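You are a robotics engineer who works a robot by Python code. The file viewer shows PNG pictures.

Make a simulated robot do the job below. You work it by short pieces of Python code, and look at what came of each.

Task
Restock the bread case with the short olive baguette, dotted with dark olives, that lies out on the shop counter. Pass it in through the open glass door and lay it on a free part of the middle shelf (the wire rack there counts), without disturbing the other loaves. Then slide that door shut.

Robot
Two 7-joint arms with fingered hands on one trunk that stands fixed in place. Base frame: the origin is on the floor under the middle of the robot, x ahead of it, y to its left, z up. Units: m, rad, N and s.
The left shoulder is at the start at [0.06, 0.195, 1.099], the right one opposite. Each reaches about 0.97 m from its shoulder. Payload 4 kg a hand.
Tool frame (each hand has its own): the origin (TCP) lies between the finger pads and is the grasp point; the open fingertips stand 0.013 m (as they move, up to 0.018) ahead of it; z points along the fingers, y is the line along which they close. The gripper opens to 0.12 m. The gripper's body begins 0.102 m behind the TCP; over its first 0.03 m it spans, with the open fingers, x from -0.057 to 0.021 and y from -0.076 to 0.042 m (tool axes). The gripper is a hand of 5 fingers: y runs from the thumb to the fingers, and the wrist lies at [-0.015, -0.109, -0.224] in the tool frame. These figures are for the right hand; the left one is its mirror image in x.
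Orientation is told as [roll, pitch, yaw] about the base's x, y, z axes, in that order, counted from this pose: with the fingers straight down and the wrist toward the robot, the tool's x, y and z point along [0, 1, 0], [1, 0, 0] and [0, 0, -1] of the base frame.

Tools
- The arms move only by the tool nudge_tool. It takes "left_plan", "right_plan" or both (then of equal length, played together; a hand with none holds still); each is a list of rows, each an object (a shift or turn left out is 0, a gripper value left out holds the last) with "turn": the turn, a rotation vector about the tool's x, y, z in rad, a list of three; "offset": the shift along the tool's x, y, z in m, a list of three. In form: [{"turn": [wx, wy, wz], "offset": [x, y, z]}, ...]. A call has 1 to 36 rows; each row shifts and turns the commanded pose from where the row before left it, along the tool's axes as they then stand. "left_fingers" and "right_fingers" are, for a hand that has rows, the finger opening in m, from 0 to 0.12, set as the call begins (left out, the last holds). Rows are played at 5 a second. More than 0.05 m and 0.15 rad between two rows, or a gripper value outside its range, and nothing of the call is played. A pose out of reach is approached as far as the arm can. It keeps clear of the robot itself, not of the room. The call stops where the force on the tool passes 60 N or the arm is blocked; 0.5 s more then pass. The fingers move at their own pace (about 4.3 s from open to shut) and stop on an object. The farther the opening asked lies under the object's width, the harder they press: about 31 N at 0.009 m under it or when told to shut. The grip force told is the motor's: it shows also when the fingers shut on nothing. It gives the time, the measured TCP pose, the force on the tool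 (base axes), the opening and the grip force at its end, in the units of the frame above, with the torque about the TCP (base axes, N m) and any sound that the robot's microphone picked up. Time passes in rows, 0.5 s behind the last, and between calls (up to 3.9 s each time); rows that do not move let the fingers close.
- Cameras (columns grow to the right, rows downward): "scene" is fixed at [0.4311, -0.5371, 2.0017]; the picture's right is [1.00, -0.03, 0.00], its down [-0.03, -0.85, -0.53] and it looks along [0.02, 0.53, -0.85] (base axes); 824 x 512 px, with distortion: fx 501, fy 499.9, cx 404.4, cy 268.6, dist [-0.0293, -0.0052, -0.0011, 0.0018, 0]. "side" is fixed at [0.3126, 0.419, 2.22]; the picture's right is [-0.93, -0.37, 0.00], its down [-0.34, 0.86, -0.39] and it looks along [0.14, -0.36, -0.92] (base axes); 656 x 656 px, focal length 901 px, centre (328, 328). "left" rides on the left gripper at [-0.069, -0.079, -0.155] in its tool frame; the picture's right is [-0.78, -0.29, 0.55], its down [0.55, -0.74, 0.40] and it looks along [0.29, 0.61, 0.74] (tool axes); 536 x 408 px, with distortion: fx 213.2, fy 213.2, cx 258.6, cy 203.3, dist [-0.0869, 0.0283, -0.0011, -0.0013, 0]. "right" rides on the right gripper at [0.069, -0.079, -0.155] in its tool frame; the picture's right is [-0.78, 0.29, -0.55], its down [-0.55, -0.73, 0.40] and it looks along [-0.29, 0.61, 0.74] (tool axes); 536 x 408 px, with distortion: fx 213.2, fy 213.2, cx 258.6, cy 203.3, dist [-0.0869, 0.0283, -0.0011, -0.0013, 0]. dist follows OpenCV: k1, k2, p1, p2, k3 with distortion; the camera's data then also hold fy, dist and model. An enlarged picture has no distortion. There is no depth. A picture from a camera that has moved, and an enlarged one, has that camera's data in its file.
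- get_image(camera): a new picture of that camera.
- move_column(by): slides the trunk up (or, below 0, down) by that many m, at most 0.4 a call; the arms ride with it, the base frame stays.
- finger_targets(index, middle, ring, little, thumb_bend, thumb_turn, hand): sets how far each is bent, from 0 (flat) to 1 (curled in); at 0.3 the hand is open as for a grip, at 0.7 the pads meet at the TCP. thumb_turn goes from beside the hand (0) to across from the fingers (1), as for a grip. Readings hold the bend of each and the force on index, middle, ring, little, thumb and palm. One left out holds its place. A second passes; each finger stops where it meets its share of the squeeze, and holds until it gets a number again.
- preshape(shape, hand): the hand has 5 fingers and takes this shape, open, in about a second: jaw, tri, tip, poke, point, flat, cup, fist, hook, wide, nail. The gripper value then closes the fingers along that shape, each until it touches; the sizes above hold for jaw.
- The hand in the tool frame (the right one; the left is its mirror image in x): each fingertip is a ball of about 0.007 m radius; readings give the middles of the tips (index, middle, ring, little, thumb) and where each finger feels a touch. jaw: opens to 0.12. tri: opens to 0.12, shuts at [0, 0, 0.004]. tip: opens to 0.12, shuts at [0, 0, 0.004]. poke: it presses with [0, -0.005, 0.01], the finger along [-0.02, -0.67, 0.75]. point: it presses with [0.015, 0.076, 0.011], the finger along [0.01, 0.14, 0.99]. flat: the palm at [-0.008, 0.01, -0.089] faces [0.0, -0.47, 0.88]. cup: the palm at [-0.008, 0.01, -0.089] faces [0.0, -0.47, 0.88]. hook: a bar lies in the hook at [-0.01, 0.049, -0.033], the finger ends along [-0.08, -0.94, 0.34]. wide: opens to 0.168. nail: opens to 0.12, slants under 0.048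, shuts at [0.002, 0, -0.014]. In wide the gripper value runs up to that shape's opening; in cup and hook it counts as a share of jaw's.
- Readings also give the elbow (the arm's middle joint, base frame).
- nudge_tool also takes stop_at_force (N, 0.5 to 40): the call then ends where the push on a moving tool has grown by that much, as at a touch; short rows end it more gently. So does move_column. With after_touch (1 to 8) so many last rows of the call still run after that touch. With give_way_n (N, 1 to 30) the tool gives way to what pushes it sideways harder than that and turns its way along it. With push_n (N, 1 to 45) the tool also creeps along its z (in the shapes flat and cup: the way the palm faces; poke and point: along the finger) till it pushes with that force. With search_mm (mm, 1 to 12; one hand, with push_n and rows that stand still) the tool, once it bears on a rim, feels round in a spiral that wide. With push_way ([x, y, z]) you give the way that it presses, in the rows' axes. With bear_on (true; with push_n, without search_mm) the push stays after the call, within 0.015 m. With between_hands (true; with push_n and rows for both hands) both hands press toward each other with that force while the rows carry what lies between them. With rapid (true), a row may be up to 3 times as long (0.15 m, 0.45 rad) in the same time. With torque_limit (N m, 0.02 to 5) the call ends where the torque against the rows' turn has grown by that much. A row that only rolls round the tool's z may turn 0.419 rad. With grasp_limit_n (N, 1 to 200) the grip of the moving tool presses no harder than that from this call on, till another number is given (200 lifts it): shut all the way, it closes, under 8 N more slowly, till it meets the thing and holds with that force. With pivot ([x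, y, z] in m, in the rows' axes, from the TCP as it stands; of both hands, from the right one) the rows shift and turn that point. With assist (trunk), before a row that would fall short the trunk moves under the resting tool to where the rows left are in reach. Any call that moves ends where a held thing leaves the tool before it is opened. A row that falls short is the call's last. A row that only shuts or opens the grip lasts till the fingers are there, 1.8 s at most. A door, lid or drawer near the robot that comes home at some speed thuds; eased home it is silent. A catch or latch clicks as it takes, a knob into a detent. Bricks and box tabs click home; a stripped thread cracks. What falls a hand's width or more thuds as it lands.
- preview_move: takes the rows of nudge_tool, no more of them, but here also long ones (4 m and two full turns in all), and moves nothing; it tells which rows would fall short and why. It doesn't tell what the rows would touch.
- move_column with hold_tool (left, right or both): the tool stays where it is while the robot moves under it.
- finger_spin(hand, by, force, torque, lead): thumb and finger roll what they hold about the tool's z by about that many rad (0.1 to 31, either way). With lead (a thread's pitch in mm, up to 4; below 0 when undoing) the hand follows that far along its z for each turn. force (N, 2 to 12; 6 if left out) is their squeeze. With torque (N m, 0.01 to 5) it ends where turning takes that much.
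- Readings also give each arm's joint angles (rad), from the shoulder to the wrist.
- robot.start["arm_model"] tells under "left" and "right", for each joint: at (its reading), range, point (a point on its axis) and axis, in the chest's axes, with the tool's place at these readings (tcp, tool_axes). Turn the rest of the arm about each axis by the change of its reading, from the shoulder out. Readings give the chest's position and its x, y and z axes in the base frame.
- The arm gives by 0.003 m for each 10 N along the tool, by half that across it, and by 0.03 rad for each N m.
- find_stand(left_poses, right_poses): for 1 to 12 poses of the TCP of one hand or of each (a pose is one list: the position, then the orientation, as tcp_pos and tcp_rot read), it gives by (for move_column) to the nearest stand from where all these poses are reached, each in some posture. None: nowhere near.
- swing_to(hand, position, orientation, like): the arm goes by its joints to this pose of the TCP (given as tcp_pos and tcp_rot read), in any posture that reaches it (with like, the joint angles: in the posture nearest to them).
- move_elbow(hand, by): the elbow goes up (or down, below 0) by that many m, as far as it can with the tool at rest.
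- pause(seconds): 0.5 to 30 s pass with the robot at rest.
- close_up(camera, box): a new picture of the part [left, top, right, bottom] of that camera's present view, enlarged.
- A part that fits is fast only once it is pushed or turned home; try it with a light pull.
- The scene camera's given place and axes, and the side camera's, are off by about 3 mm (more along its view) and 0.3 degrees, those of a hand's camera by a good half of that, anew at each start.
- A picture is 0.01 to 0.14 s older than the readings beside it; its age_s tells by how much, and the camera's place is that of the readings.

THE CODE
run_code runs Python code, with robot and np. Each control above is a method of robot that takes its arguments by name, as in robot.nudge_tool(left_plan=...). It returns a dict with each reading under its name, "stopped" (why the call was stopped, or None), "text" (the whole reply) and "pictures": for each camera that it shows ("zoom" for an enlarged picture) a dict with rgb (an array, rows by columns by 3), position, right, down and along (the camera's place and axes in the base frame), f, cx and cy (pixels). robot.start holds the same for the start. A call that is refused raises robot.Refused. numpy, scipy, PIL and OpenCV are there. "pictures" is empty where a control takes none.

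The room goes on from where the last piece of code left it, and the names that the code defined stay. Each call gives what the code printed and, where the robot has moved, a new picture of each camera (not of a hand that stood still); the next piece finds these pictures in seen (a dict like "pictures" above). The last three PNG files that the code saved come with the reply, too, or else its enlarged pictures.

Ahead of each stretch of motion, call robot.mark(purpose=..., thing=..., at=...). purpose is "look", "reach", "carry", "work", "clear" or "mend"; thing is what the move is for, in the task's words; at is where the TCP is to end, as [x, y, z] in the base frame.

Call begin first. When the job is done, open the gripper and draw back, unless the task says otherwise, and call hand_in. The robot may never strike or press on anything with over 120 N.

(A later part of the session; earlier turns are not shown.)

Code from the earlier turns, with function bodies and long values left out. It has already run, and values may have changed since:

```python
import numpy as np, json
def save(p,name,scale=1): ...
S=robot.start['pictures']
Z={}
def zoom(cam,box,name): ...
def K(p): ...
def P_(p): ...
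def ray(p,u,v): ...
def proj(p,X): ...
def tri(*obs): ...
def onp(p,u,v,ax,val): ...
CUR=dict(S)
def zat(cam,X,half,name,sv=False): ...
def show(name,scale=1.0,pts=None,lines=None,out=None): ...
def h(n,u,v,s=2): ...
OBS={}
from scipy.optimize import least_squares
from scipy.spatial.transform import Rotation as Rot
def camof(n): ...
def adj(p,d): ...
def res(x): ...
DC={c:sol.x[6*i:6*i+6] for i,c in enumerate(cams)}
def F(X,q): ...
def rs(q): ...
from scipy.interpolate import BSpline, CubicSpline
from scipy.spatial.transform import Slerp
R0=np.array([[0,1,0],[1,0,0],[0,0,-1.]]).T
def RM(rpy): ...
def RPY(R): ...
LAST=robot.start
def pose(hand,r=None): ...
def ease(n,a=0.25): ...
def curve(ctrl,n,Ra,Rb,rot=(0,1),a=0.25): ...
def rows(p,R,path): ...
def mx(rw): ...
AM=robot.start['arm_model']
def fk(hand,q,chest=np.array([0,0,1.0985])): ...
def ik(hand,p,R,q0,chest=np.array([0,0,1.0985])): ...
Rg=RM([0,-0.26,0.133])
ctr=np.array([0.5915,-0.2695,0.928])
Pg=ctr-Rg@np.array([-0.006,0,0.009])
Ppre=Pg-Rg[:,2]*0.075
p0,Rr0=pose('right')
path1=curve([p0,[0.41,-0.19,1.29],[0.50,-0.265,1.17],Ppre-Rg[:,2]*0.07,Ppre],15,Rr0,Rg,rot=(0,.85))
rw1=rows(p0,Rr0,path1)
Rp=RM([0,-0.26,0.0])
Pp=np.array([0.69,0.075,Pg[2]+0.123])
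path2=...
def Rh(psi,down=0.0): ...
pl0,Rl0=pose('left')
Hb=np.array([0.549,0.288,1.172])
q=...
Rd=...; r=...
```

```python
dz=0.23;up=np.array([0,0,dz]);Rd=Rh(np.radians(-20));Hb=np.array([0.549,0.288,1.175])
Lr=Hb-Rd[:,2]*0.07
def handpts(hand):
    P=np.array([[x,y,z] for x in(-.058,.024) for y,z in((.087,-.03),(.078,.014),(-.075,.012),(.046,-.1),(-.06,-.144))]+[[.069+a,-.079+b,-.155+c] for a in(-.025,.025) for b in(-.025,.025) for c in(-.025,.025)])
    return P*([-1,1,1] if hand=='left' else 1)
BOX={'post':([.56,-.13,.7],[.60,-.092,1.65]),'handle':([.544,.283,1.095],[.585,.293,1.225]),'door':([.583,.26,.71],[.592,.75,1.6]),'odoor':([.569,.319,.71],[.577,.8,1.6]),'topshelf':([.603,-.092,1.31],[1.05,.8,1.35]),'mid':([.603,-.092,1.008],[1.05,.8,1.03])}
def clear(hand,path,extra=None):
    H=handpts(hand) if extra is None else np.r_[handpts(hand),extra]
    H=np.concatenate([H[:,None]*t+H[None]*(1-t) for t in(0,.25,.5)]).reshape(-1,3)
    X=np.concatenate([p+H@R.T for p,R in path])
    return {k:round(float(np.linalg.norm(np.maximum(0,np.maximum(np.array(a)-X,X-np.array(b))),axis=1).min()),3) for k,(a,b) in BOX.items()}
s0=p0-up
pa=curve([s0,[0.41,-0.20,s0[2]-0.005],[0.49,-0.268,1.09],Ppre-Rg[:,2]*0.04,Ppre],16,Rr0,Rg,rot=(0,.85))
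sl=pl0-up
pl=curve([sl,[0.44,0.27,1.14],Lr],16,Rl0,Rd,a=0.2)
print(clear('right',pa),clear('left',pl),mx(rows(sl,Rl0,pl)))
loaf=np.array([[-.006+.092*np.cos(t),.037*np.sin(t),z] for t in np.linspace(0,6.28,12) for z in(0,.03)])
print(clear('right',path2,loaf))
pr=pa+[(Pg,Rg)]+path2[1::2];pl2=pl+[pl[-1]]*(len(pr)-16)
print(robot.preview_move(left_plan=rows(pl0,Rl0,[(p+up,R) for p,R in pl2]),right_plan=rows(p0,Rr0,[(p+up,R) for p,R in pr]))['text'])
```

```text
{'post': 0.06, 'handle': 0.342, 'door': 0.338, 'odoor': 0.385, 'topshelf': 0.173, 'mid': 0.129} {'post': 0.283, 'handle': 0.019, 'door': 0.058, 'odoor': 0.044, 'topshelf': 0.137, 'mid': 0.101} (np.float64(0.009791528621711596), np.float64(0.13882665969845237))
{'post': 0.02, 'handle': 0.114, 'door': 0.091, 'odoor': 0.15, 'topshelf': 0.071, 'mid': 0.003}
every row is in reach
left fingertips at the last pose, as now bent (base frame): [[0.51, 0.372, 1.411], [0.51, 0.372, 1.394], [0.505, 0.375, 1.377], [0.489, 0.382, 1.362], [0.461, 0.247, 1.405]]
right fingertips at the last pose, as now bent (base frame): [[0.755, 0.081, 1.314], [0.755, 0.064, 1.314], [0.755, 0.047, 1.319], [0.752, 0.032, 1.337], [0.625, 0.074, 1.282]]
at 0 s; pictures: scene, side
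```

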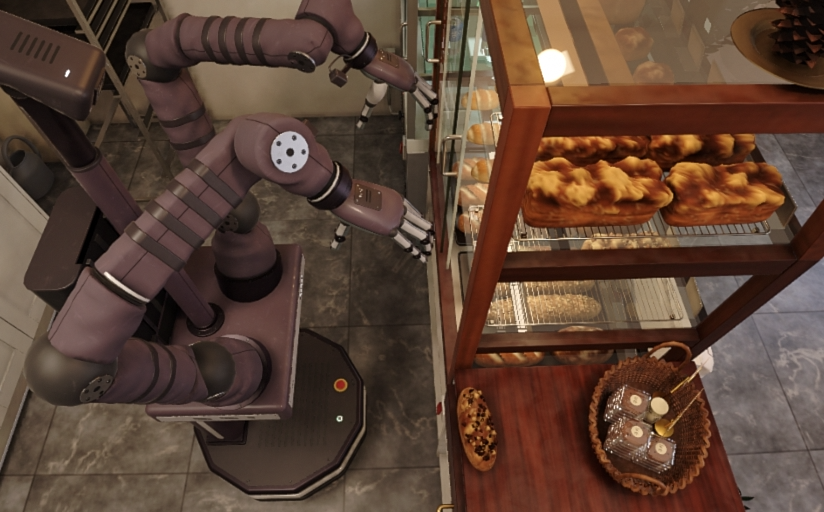

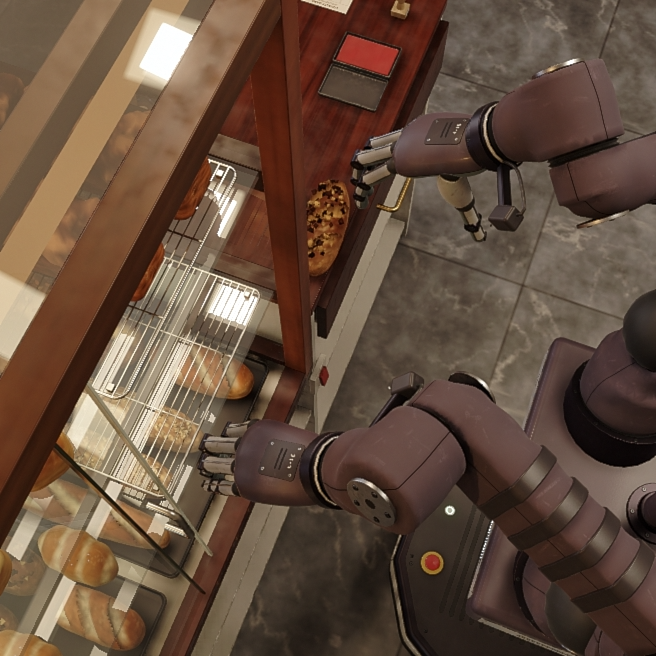

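```python
def rep(r,hands=('right',)):
    global LAST; LAST=r
    print('t',r['time'],'stopped',r['stopped'],'chest',r.get('chest position'))
    for l in r['text'].split('\n'):
        if l.startswith(hands) or not l.startswith(('left','right','chest','time','trunk')): print(' ',l)
robot.mark(purpose='reach',thing='olive baguette',at=[float(x) for x in Pg])
r=robot.move_column(by=-dz);LAST=r;print(r['stopped'],r['right_tcp_pos'],r['left_tcp_pos'])
if not r['stopped']:
    s0,Rs=pose('right');sl,Rsl=pose('left')
    pa=curve([s0,[0.41,-0.20,s0[2]-0.005],[0.49,-0.268,1.09],Ppre-Rg[:,2]*0.04,Ppre],16,Rs,Rg,rot=(0,.85))
    pl=curve([sl,[0.435,0.27,1.14],Lr],16,Rsl,Rd,a=0.2)
    r=robot.nudge_tool(left_plan=rows(sl,Rsl,pl),right_plan=rows(s0,Rs,pa),left_fingers=0.035,right_fingers=0.10)
    rep(r,('right','left'));print(Ppre,Lr)
```

```text
None [0.4034, -0.0924, 1.1298] [0.4342, 0.2245, 1.0893]
t 11.1 stopped None chest [0.0003, -0.0002, 0.8684]
  left_tcp_pos: [0.4827, 0.3102, 1.1741]
  left_tcp_rot: [-1.568, -0.003, 1.223]
  left_ft_force: [0.6, 0.1, 0.1]
  left_ft_torque: [-0.02, 0.03, 0.0]
  left_grip_width: 0.0351
  left_finger_force: 0.0
  left_shape: jaw
  left_bend: [0.58, 0.59, 0.58, 0.58, 0.59, 1.0]
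  left_finger forces: [0.0, 0.0, 0.0, 0.1, 0.1, 0.0]
  left_fingertips: [[-0.0059, 0.0259, 0.0055], [0.011, 0.024, 0.004], [0.027, 0.0266, 0.0], [0.0423, 0.0278, -0.0144], [-0.0002, -0.0251, 0.0045]]
  left_joint angles: [1.562, -1.136, 0.525, 2.143, 1.813, 0.833, 0.178]
  left_elbow: [0.0754, -0.0332, 1.1397]
  right_tcp_pos: [0.5683, -0.2652, 1.0095]
  right_tcp_rot: [0.003, -0.262, 0.129]
  right_ft_force: [-1.3, -0.1, -0.6]
  right_ft_torque: [-0.01, 0.0, -0.02]
  right_grip_width: 0.0987
  right_finger_force: 0.0
  right_shape: jaw
  right_bend: [0.37, 0.37, 0.37, 0.37, 0.38, 0.98]
  right_finger forces: [0.1, 0.0, 0.0, 0.0, 0.1, 0.1]
  right_fingertips: [[0.0065, 0.0565, 0.0058], [-0.0108, 0.0566, 0.0048], [-0.0267, 0.0585, -0.0008], [-0.0429, 0.0598, -0.0155], [0.0007, -0.0577, 0.0041]]
  right_joint angles: [-0.258, -0.155, -0.054, 1.95, -0.567, 0.538, 0.272]
  right_elbow: [0.0475, -0.3234, 1.2001]
  left joints allow a turn about the tool's z of: [2.967, -2.967]
  right joints allow a turn about the tool's z of: [2.618, -2.094]
[ 0.5693 -0.2664  1.0092] [0.4832 0.3119 1.175 ]
at 11 s; pictures: scene, right, left, side
```

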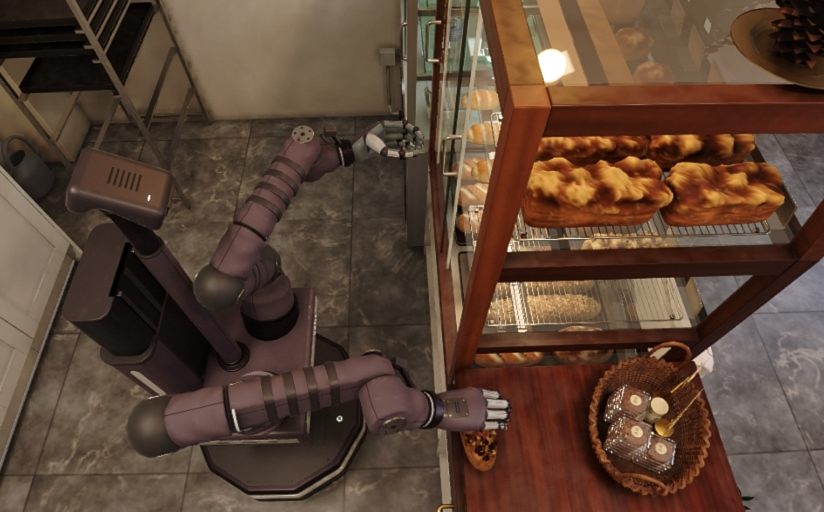

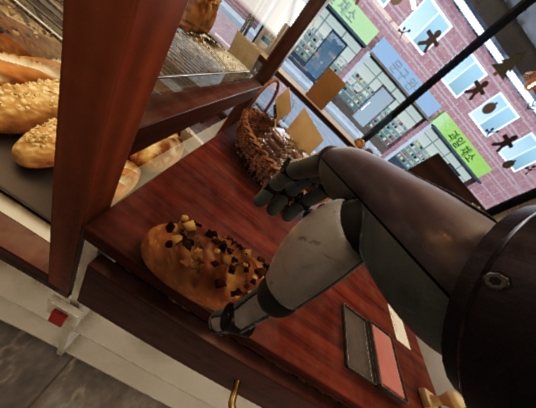

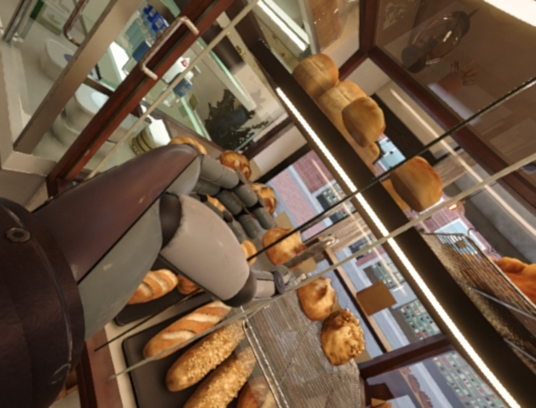

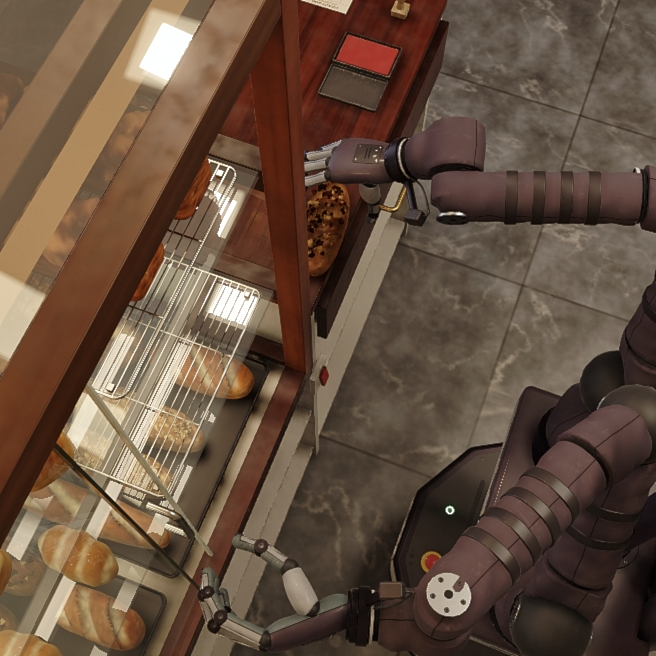

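```python
CUR.update(seen)
def hadj(p,cam):
    # carry the fitted mounting error along with a hand camera
    if cam in('scene','side'): return adj(p,DC[cam])
    A0=np.array([S[cam][a] for a in('right','down','along')]).T;A1=np.array([p[a] for a in('right','down','along')]).T;T=A1@A0.T
    return adj(p,np.r_[T@DC[cam][:3],T@DC[cam][3:]])
def zz(cam,X,half,name): Z[name]=hadj(zat(cam,X,half,name),cam)
zz('right',[0.58,-0.21,0.93],70,'r2')
show('r2',2,pts=[tri(*OBS[k])[0] for k in('oliveC','oliveE','cubeA','oliveB','counter_corner','drawer_top')])
zz('left',[0.56,0.288,1.19],70,'l2')
show('l2',2,pts=[[0.584,0.2894,1.2186],[0.549,0.288,1.2186],[0.549,0.288,1.17],[0.5875,0.2605,1.2],[0.5729,0.3196,1.25]])
s0,Rs=pose('right')
print(robot.preview_move(right_plan=rows(s0,Rs,[(Pg,Rg)]+path2))['text'])
```

```text
every row is in reach
right fingertips at the last pose, as now bent (base frame): [[0.746, 0.082, 1.081], [0.746, 0.065, 1.081], [0.746, 0.049, 1.086], [0.744, 0.033, 1.101], [0.634, 0.075, 1.052]]
at 11 s; pictures: scene, side, r2.png, l2.png
```

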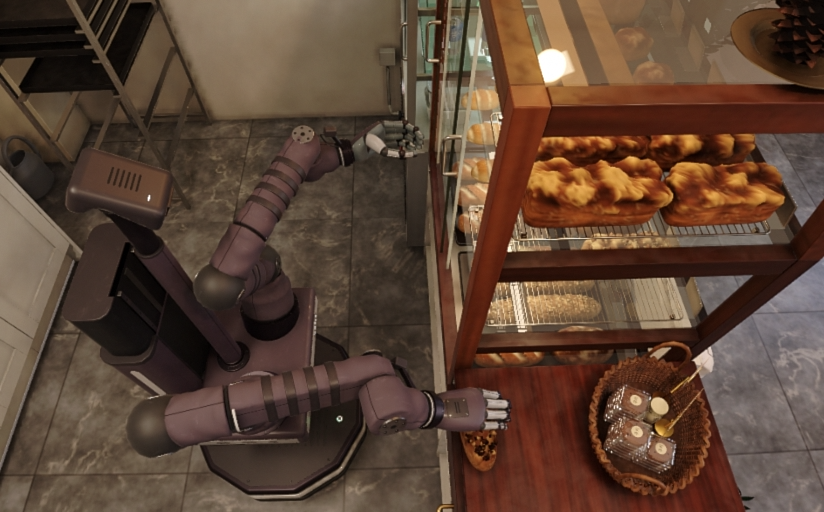

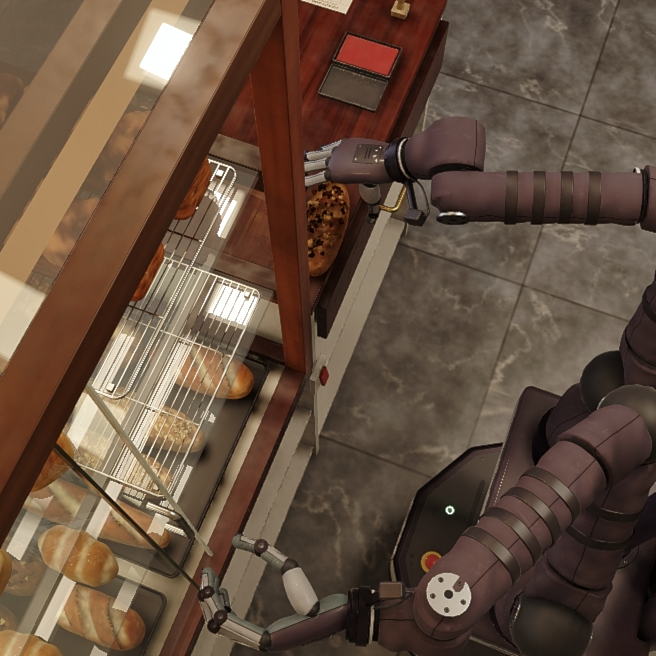

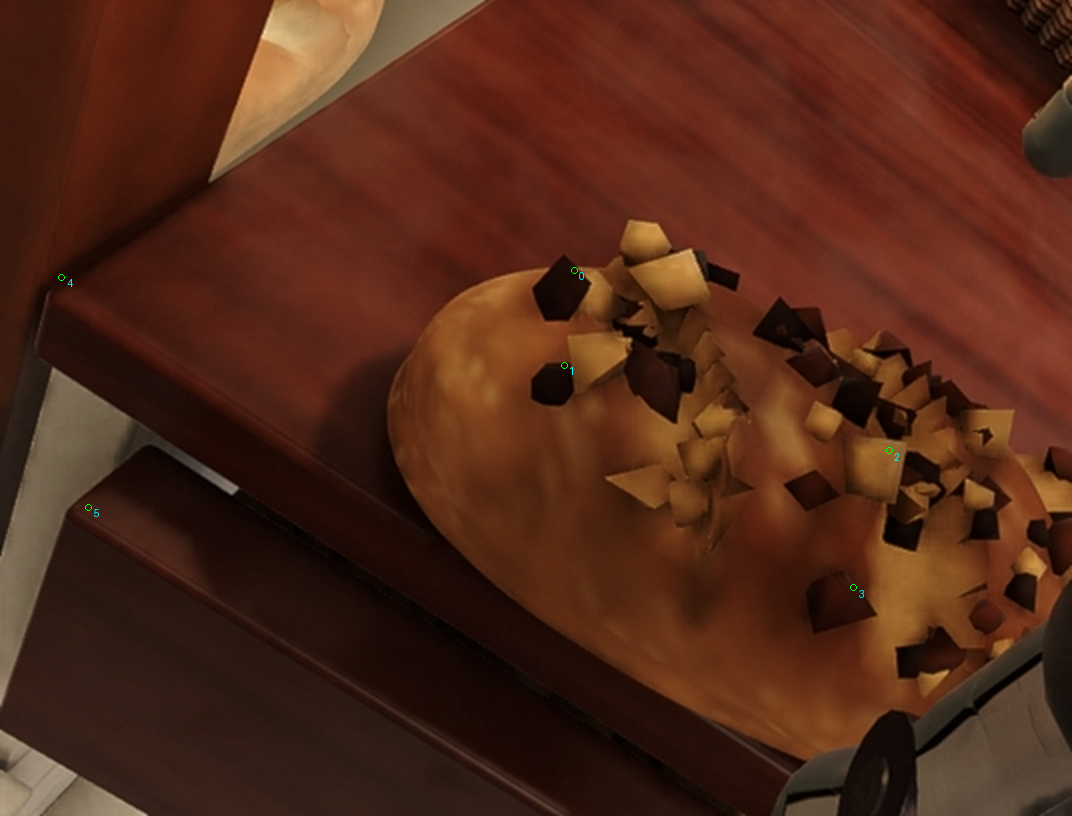

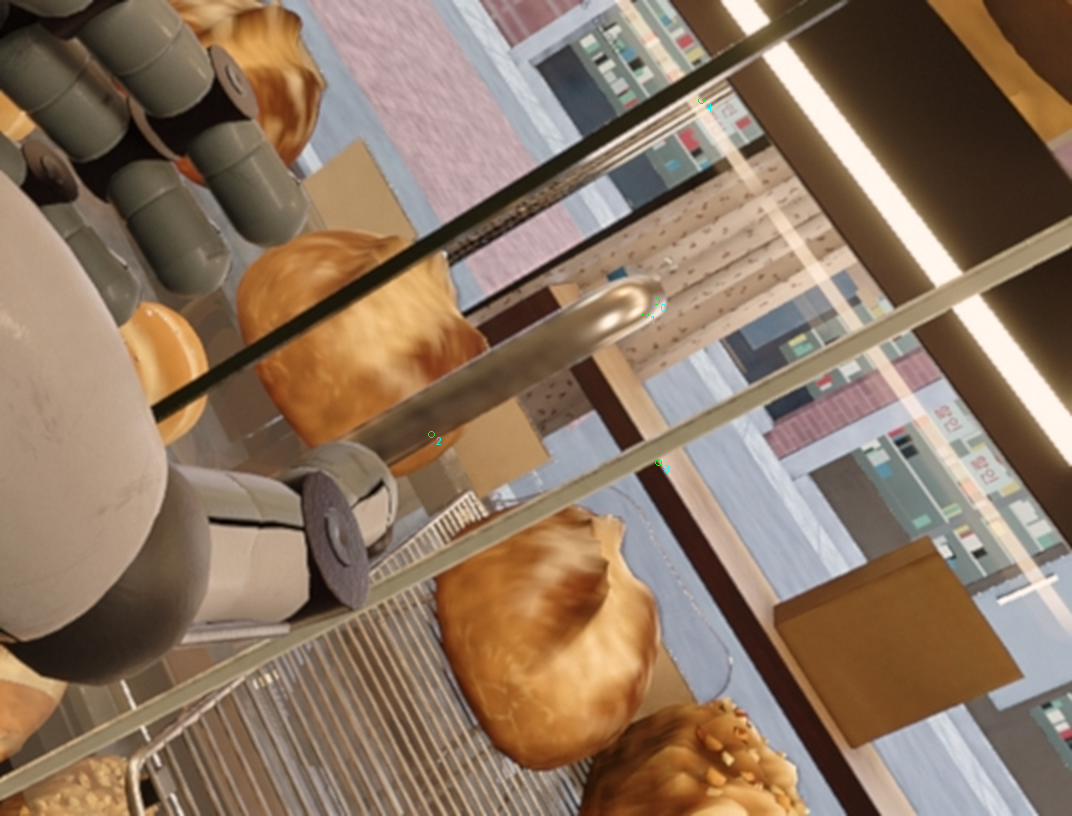

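```python
Pg=np.array([0.587,-0.2640,0.9295])
robot.mark(purpose='reach',thing='olive baguette',at=[float(x) for x in Pg])
pa=curve([Ppre,Pg],6,Rg,Rg,a=0.35)
r=robot.nudge_tool(right_plan=rows(Ppre,Rg,pa));rep(r)
if not r['stopped'] and np.linalg.norm(r['right_ft_force'])<5:
    r=robot.nudge_tool(right_plan=[{'offset':[0,0,0]}]*3,right_fingers=0.0,grasp_limit_n=10);rep(r)
```

```text
t 12.7 stopped None chest [0.0004, -0.0002, 0.8684]
  right_tcp_pos: [0.5867, -0.2633, 0.9318]
  right_tcp_rot: [0.003, -0.26, 0.129]
  right_ft_force: [0.5, 0.9, 0.2]
  right_ft_torque: [0.0, 0.01, 0.02]
  right_grip_width: 0.0987
  right_finger_force: 0.1
  right_shape: jaw
  right_bend: [0.37, 0.37, 0.37, 0.37, 0.38, 0.98]
  right_finger forces: [0.0, 0.0, 0.0, 0.0, 0.0, 0.0]
  right_fingertips: [[0.0065, 0.0565, 0.0058], [-0.0108, 0.0566, 0.0048], [-0.0267, 0.0585, -0.0008], [-0.0429, 0.0598, -0.0155], [0.0007, -0.0577, 0.0041]]
  right_joint angles: [-0.157, -0.079, -0.056, 2.107, -0.747, 0.293, 0.433]
  right_elbow: [0.0698, -0.3178, 1.2016]
  right joints allow a turn about the tool's z of: [0.0, 0.0]
t 15.0 stopped None chest [0.0004, -0.0002, 0.8684]
  right_tcp_pos: [0.5867, -0.2631, 0.9316]
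  right_tcp_rot: [0.003, -0.26, 0.129]
  right_ft_force: [0.5, -0.1, 0.9]
  right_mean force: [-0.04, -0.01, 0.12]
  right_ft_torque: [0.0, 0.03, 0.01]
  right_grip_width: 0.0619
  right_finger_force: 9.9
  right_shape: jaw
  right_bend: [0.5, 0.49, 0.49, 0.53, 0.49, 1.0]
  right_finger forces: [4.6, 2.1, 1.3, 0.1, 8.0, 0.0]
  right_fingertips: [[0.0057, 0.0369, 0.0056], [-0.011, 0.0393, 0.0047], [-0.0268, 0.0385, -0.0007], [-0.0412, 0.036, -0.0154], [0.0001, -0.0388, 0.004]]
  right_touch: [[0.0059, 0.0317, 0.0041], [-0.0111, 0.0329, 0.0035], [-0.0275, 0.0328, 0.0014], -, [0.0002, -0.0346, 0.0042]]
  right_joint angles: [-0.157, -0.079, -0.056, 2.107, -0.749, 0.293, 0.435]
  right_elbow: [0.0698, -0.3178, 1.2016]
  right joints allow a turn about the tool's z of: [0.0, 0.0]
at 15 s; pictures: scene, right, side
```

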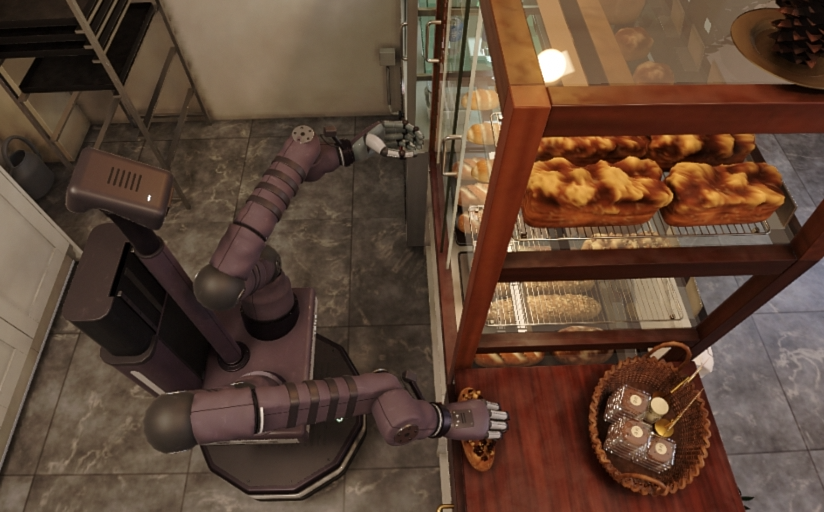

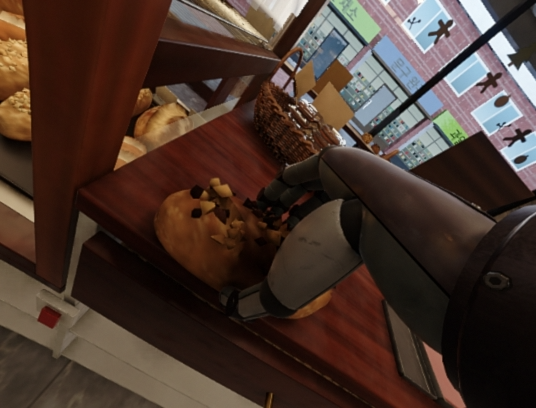

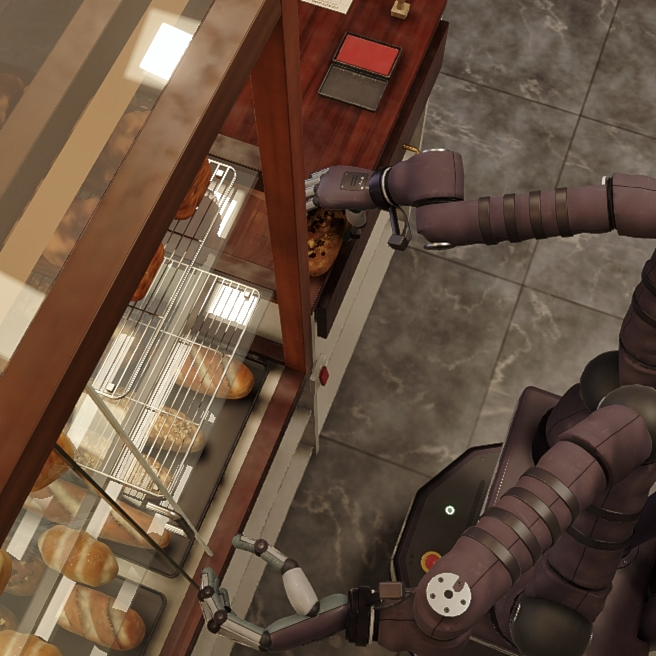

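```python
G0=seen['right'];zg=LAST['right_tcp_pos'][2]
Pp=np.array([0.69,0.08,zg+0.123])
robot.mark(purpose='carry',thing='olive baguette',at=[float(x) for x in Pp])
P1=Pg+[-0.006,0,0.045]
r=robot.nudge_tool(right_plan=rows(Pg,Rg,curve([Pg,Pg+[0,0,0.025],P1],4,Rg,Rg,a=0.35)));rep(r)
Rp=RM([0,-0.26,0.03])
path2=curve([P1,P1+[-0.012,0,0.03],[0.50,-0.275,1.04],[0.455,-0.21,1.075],[0.455,-0.02,1.088],[0.49,0.08,1.088],[0.62,0.08,1.088],[0.685,0.08,1.086],Pp+[0,0,0.018]],28,Rg,Rp,rot=(.1,.7))
print(clear('right',path2,loaf),mx(rows(P1,Rg,path2)))
print(robot.preview_move(right_plan=rows(P1,Rg,path2))['text'])
```

```text
t 16.4 stopped None chest [0.0004, -0.0002, 0.8684]
  right_tcp_pos: [0.5801, -0.2629, 0.9747]
  right_tcp_rot: [0.003, -0.262, 0.129]
  right_ft_force: [0.4, 0.1, -1.8]
  right_ft_torque: [0.05, -0.01, 0.0]
  right_grip_width: 0.0611
  right_finger_force: 9.7
  right_shape: jaw
  right_bend: [0.5, 0.49, 0.5, 0.53, 0.5, 1.0]
  right_finger forces: [4.6, 2.1, 1.3, 0.1, 8.2, 0.0]
  right_fingertips: [[0.0057, 0.0369, 0.0056], [-0.011, 0.0393, 0.0047], [-0.0278, 0.0381, 0.0006], [-0.0412, 0.036, -0.0154], [0.0001, -0.0388, 0.004]]
  right_touch: [[0.0059, 0.032, 0.0038], [-0.0112, 0.0326, 0.0039], [-0.027, 0.0335, 0.0], -, [-0.0005, -0.0344, 0.0045]]
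  right_joint angles: [-0.211, -0.115, -0.049, 2.011, -0.618, 0.431, 0.321]
  right_elbow: [0.0556, -0.3165, 1.2]
  right joints allow a turn about the tool's z of: [0.0, 0.0]
{'post': 0.018, 'handle': 0.112, 'door': 0.089, 'odoor': 0.148, 'topshelf': 0.073, 'mid': 0.004} (np.float64(0.028480941870413657), np.float64(0.007486094817507878))
every row is in reach
right fingertips at the last pose, as now bent (base frame): [[0.726, 0.089, 1.078], [0.729, 0.072, 1.078], [0.727, 0.055, 1.083], [0.722, 0.041, 1.097], [0.653, 0.081, 1.059]]
at 16 s; pictures: scene, right, side
```

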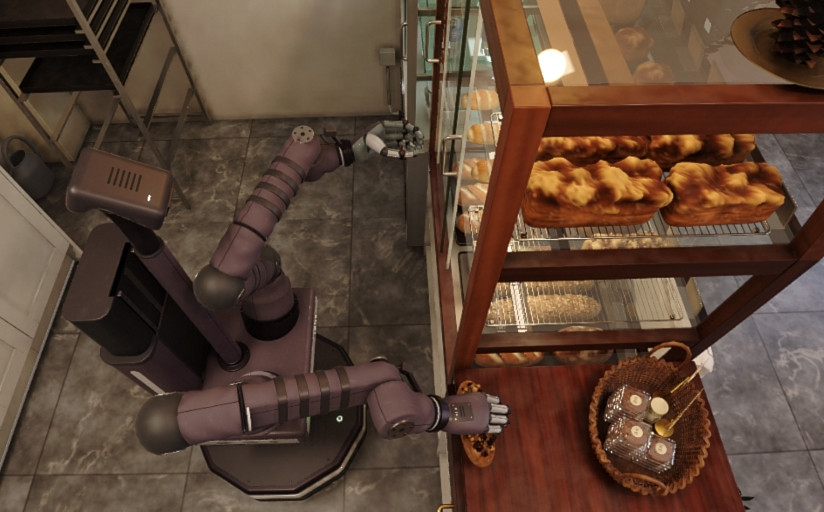

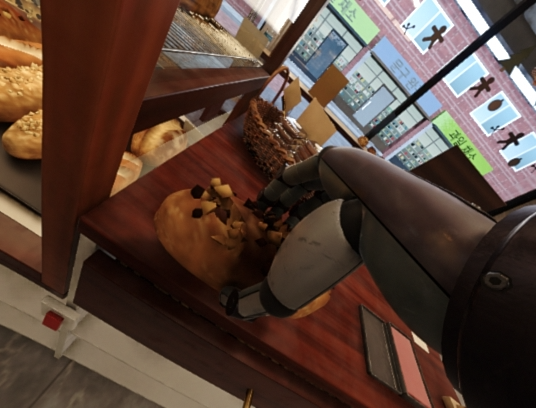

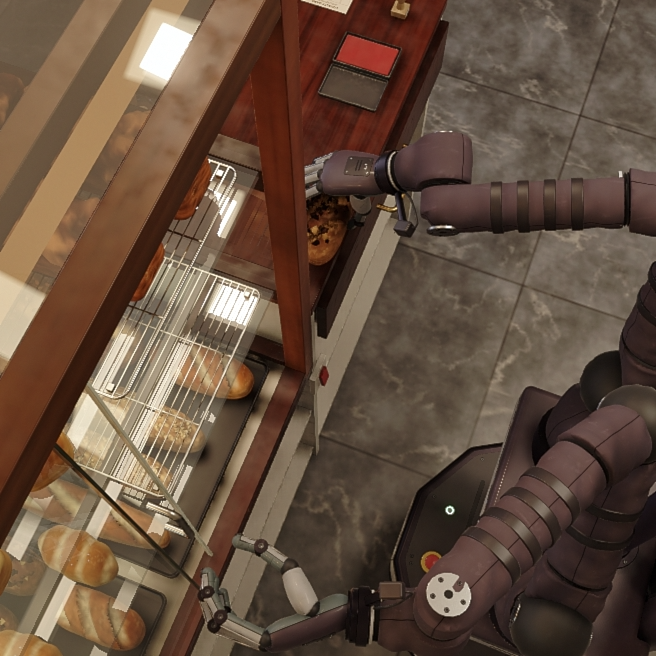

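```python
r=robot.nudge_tool(right_plan=rows(P1,Rg,path2));rep(r)
PC=path2[-1][0];print(PC)
```

```text
t 22.5 stopped None chest [0.0014, -0.0, 0.8688]
  right_tcp_pos: [0.69, 0.0831, 1.0724]
  right_tcp_rot: [0.003, -0.259, 0.038]
  right_ft_force: [0.2, 0.2, -1.4]
  right_ft_torque: [0.02, 0.0, -0.01]
  right_grip_width: 0.0605
  right_finger_force: 9.6
  right_shape: jaw
  right_bend: [0.5, 0.49, 0.5, 0.53, 0.5, 1.0]
  right_finger forces: [4.5, 2.6, 1.4, 0.0, 9.0, 0.0]
  right_fingertips: [[0.0052, 0.0372, 0.0049], [-0.0104, 0.0387, 0.0044], [-0.0278, 0.0381, 0.0006], [-0.0412, 0.036, -0.0154], [0.0001, -0.0388, 0.004]]
  right_touch: [[0.0043, 0.0311, 0.0044], [-0.0107, 0.0337, 0.0039], [-0.028, 0.0334, 0.0004], -, [-0.0012, -0.0338, 0.0039]]
  right_joint angles: [-0.382, 0.649, 0.597, 1.213, -1.316, 1.14, 1.059]
  right_elbow: [0.2734, -0.1836, 1.153]
  right joints allow a turn about the tool's z of: [0.873, -1.222]
[0.69   0.08   1.0726]
at 22 s; pictures: scene, right, side
```

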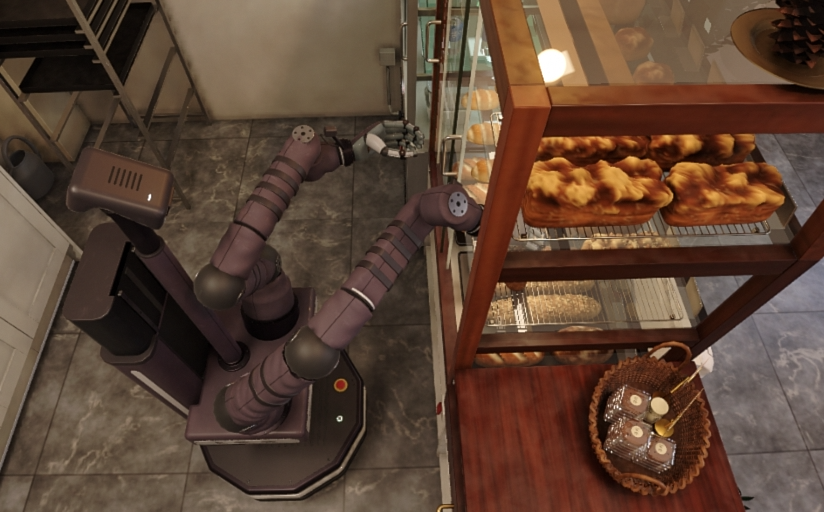

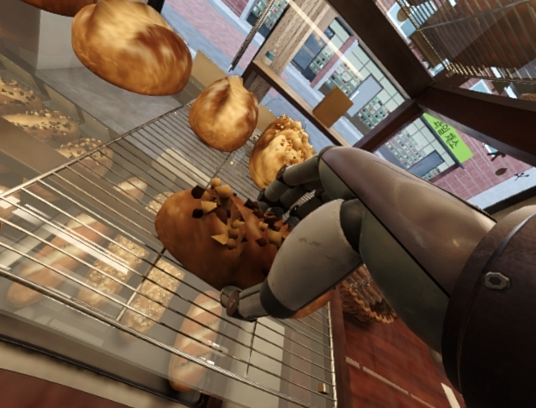

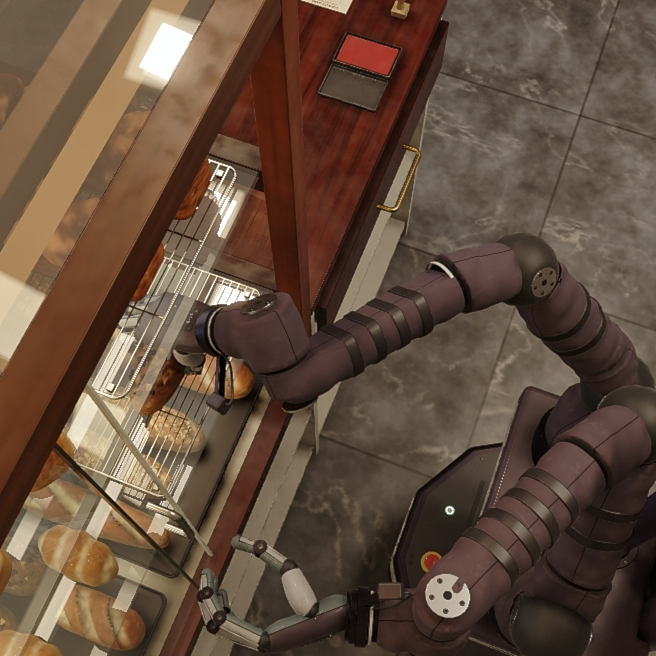

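```python
dn=[(PC-[0,0,d],Rp) for d in np.cumsum([.004,.004,.003,.003]+[.002]*7)]
r=robot.nudge_tool(right_plan=rows(PC,Rp,dn),stop_at_force=2.0);rep(r)
```

```text
t 24.9 stopped stopped in row 9 (right hand): the force on the tool changed by as much as was asked; the commanded pose now lies on the row's line, as far along as the tool got chest [0.0013, -0.0001, 0.8692]
  right_tcp_pos: [0.6895, 0.082, 1.0542]
  right_tcp_rot: [-0.005, -0.259, 0.03]
  right_ft_force: [0.5, -0.7, -0.2]
  right_ft_torque: [0.02, -0.07, -0.02]
  right_grip_width: 0.0605
  right_finger_force: 9.7
  right_shape: jaw
  right_bend: [0.5, 0.49, 0.5, 0.53, 0.5, 1.0]
  right_finger forces: [4.6, 2.8, 1.6, 0.1, 9.3, 0.0]
  right_fingertips: [[0.0052, 0.0372, 0.0049], [-0.0104, 0.0387, 0.0044], [-0.0278, 0.0381, 0.0006], [-0.0412, 0.036, -0.0154], [0.0001, -0.0388, 0.004]]
  right_touch: [[0.0055, 0.0321, 0.0042], [-0.0105, 0.0328, 0.0043], [-0.0286, 0.0327, 0.0006], -, [-0.0007, -0.033, 0.0045]]
  right_joint angles: [-0.353, 0.646, 0.607, 1.279, -1.351, 1.124, 1.115]
  right_elbow: [0.2733, -0.1886, 1.1519]
  right joints allow a turn about the tool's z of: [0.873, -1.396]
  stopped in row 9 (right hand): the force on the tool changed by as much as was asked; the commanded pose now lies on the row's line, as far along as the tool got
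at 25 s; pictures: scene, right, side
```

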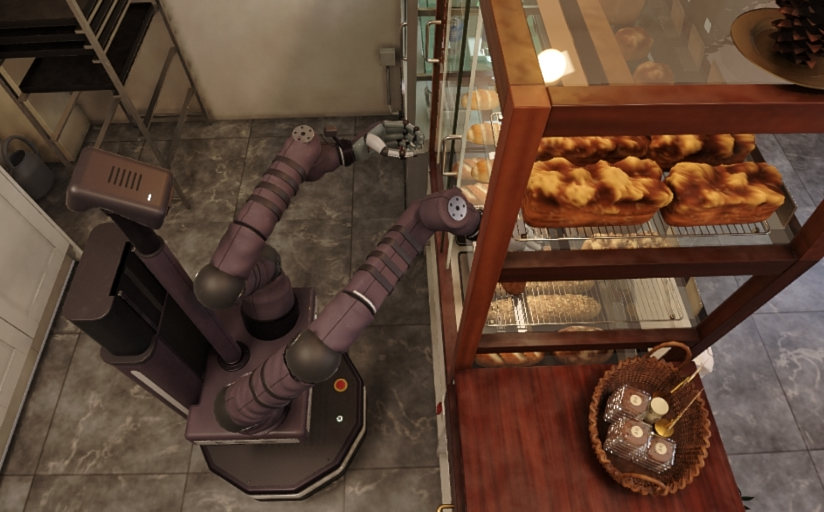

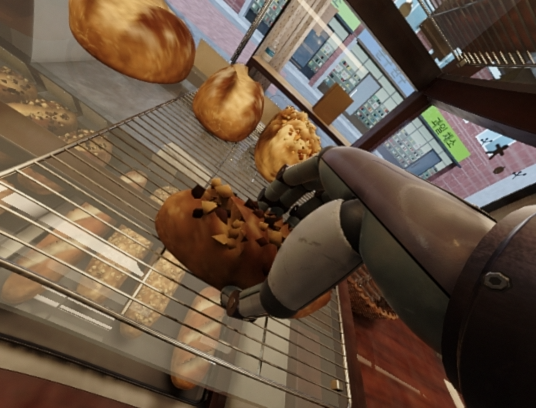

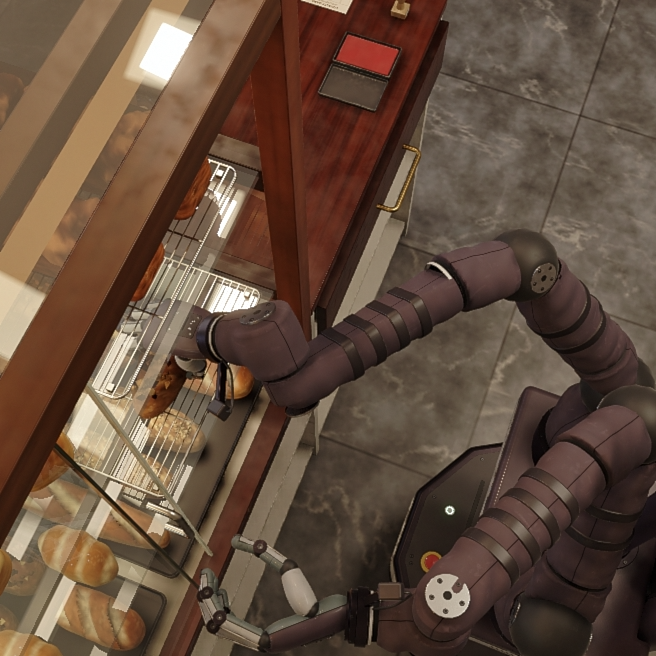

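```python
PD=np.array([0.69,0.08,1.054]);Rk=RM([0,-0.45,0.03]);PK=np.array([0.44,-0.30,1.12])
path3=curve([PD,[0.684,0.08,1.085],[0.668,0.08,1.125],[0.58,0.08,1.128],[0.46,0.06,1.125],[0.435,-0.08,1.12],PK],22,Rp,Rk,rot=(0.0,.2),a=0.3)
print(clear('right',path3),mx(rows(PD,Rp,path3)))
for p,R in path3[:11]:
    w=p+R@[-.015,-.109,-.224];print(p,(p+R@[0,.054,.005])[[0,2]],(p+R@[0,-.054,.005])[[0,2]],'wrist-shelf',np.hypot(w[0]-.603,w[2]-1.323).round(3))
print(robot.preview_move(right_plan=rows(PD,Rp,path3))['text'].split('\n')[0])
pr=path3[1::2]
for psi_end in(-20,-30):
    Re=Rh(np.radians(psi_end))
    pl=[(Lr,Rd)]*len(pr)+curve([Lr,Hb],3,Rd,Rd)+curve([Hb,Hb-[0,0.36,0]],14,Rd,Re)+curve([Hb-[0,0.36,0],Hb-[0.10,0.30,0]],4,Re,Re)
    print(psi_end,robot.preview_move(left_plan=rows(Lr,Rd,pl),right_plan=rows(PD,Rp,pr+[pr[-1]]*(len(pl)-len(pr))))['text'].split('\n')[0])
```

```text
{'post': 0.032, 'handle': 0.112, 'door': 0.089, 'odoor': 0.148, 'topshelf': 0.064, 'mid': 0.0} (np.float64(0.03519690087971019), np.float64(0.04840911188036761))
[0.6892 0.08   1.0581] [0.7426 1.0675] [0.6384 1.0391] wrist-shelf 0.11
[0.6864 0.08   1.0701] [0.7396 1.0805] [0.636  1.0501] wrist-shelf 0.108
[0.6801 0.08   1.0888] [0.733  1.1008] [0.6304 1.0672] wrist-shelf 0.111
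[0.6653 0.08   1.1099] [0.7176 1.1241] [0.6165 1.0863] wrist-shelf 0.125
[0.6375 0.0799 1.1227] [0.6891 1.1394] [0.5899 1.0968] wrist-shelf 0.158
[0.6038 0.0788 1.1265] [0.6546 1.1455] [0.5574 1.0985] wrist-shelf 0.199
[0.5687 0.0761 1.127 ] [0.6195 1.146 ] [0.5223 1.099 ] wrist-shelf 0.233
[0.5341 0.0699 1.1266] [0.5849 1.1456] [0.4877 1.0986] wrist-shelf 0.267
[0.502  0.056  1.1257] [0.5528 1.1447] [0.4555 1.0977] wrist-shelf 0.299
[0.4764 0.0321 1.1244] [0.5272 1.1434] [0.43   1.0964] wrist-shelf 0.325
[0.4599 0.0012 1.1232] [0.5107 1.1421] [0.4135 1.0952] wrist-shelf 0.341
every row is in reach
-20 left hand would fall short: row 21, 22, 23, 24, 25, 26, 27, 28, 29, 30, 31, 32 (row 21: the arm would meet the robot's body; short by 0.029 m and 0.0 rad; the last pose is in reach with the trunk moved by 0.05 m; with assist the robot looks for a place from which the rows are in reach)
-30 left hand would fall short: row 21, 22, 23, 24, 25, 26, 27, 28, 29, 30, 31, 32 (row 21: the arm would meet the robot's body; short by 0.012 m and 0.0 rad; the last pose is in reach with the trunk moved by 0.05 m; with assist the robot looks for a place from which the rows are in reach)
at 25 s; pictures: scene, side
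```

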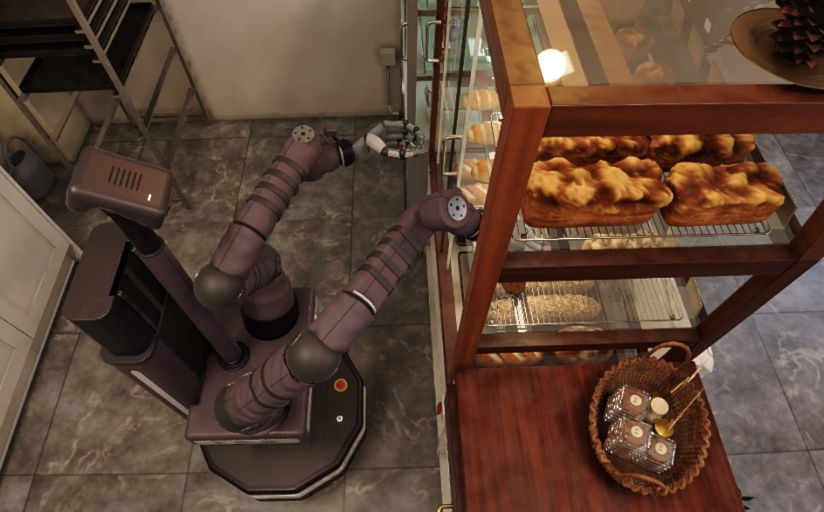

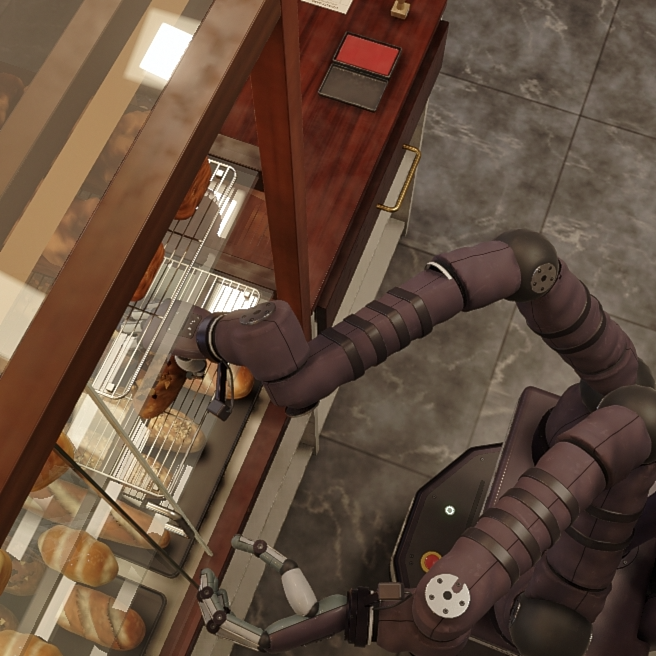

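```python
robot.mark(purpose='clear',thing='olive baguette',at=[float(x) for x in PK])
r=robot.nudge_tool(right_plan=[{'offset':[0,0,0]}],right_fingers=0.084);rep(r)
if not r['stopped'] and max(r['right_finger forces'])<1.0:
    r=robot.nudge_tool(right_plan=rows(PD,Rp,path3),right_fingers=0.10);rep(r)
```

```text
t 26.7 stopped None chest [0.0013, -0.0001, 0.8692]
  right_tcp_pos: [0.6887, 0.0814, 1.0528]
  right_tcp_rot: [-0.005, -0.259, 0.03]
  right_ft_force: [-0.6, -1.0, 0.7]
  right_mean force: [-0.32, -0.13, 0.32]
  right_ft_torque: [-0.02, 0.0, 0.02]
  right_grip_width: 0.0865
  right_finger_force: 0.1
  right_shape: jaw
  right_bend: [0.42, 0.42, 0.42, 0.42, 0.41, 0.99]
  right_finger forces: [0.0, 0.1, 0.0, 0.1, 0.0, 0.1]
  right_fingertips: [[0.0059, 0.0494, 0.0056], [-0.0112, 0.0493, 0.0045], [-0.0276, 0.0502, 0.0006], [-0.0417, 0.052, -0.0146], [0.0, -0.0507, 0.0041]]
  right_joint angles: [-0.353, 0.644, 0.607, 1.281, -1.351, 1.122, 1.114]
  right_elbow: [0.2733, -0.1886, 1.1519]
  right joints allow a turn about the tool's z of: [0.873, -1.396]
t 32.2 stopped None chest [-0.0004, -0.0015, 0.868]
  right_tcp_pos: [0.4398, -0.2995, 1.1217]
  right_tcp_rot: [0.004, -0.448, 0.028]
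  right_ft_force: [0.3, -0.8, 0.2]
  right_ft_torque: [0.04, -0.02, 0.02]
  right_grip_width: 0.102
  right_finger_force: 0.1
  right_shape: jaw
  right_bend: [0.37, 0.37, 0.37, 0.37, 0.36, 0.98]
  right_finger forces: [0.1, 0.1, 0.0, 0.0, 0.1, 0.0]
  right_fingertips: [[0.0058, 0.0575, 0.005], [-0.0117, 0.0571, 0.0053], [-0.0278, 0.0587, 0.0001], [-0.0425, 0.0596, -0.0154], [0.0002, -0.0583, 0.0045]]
  right_joint angles: [-0.457, -0.602, -0.038, 2.087, -0.792, 0.773, 0.492]
  right_elbow: [-0.09, -0.3741, 1.1332]
  right joints allow a turn about the tool's z of: [2.443, -2.269]
at 32 s; pictures: scene, right, side
```

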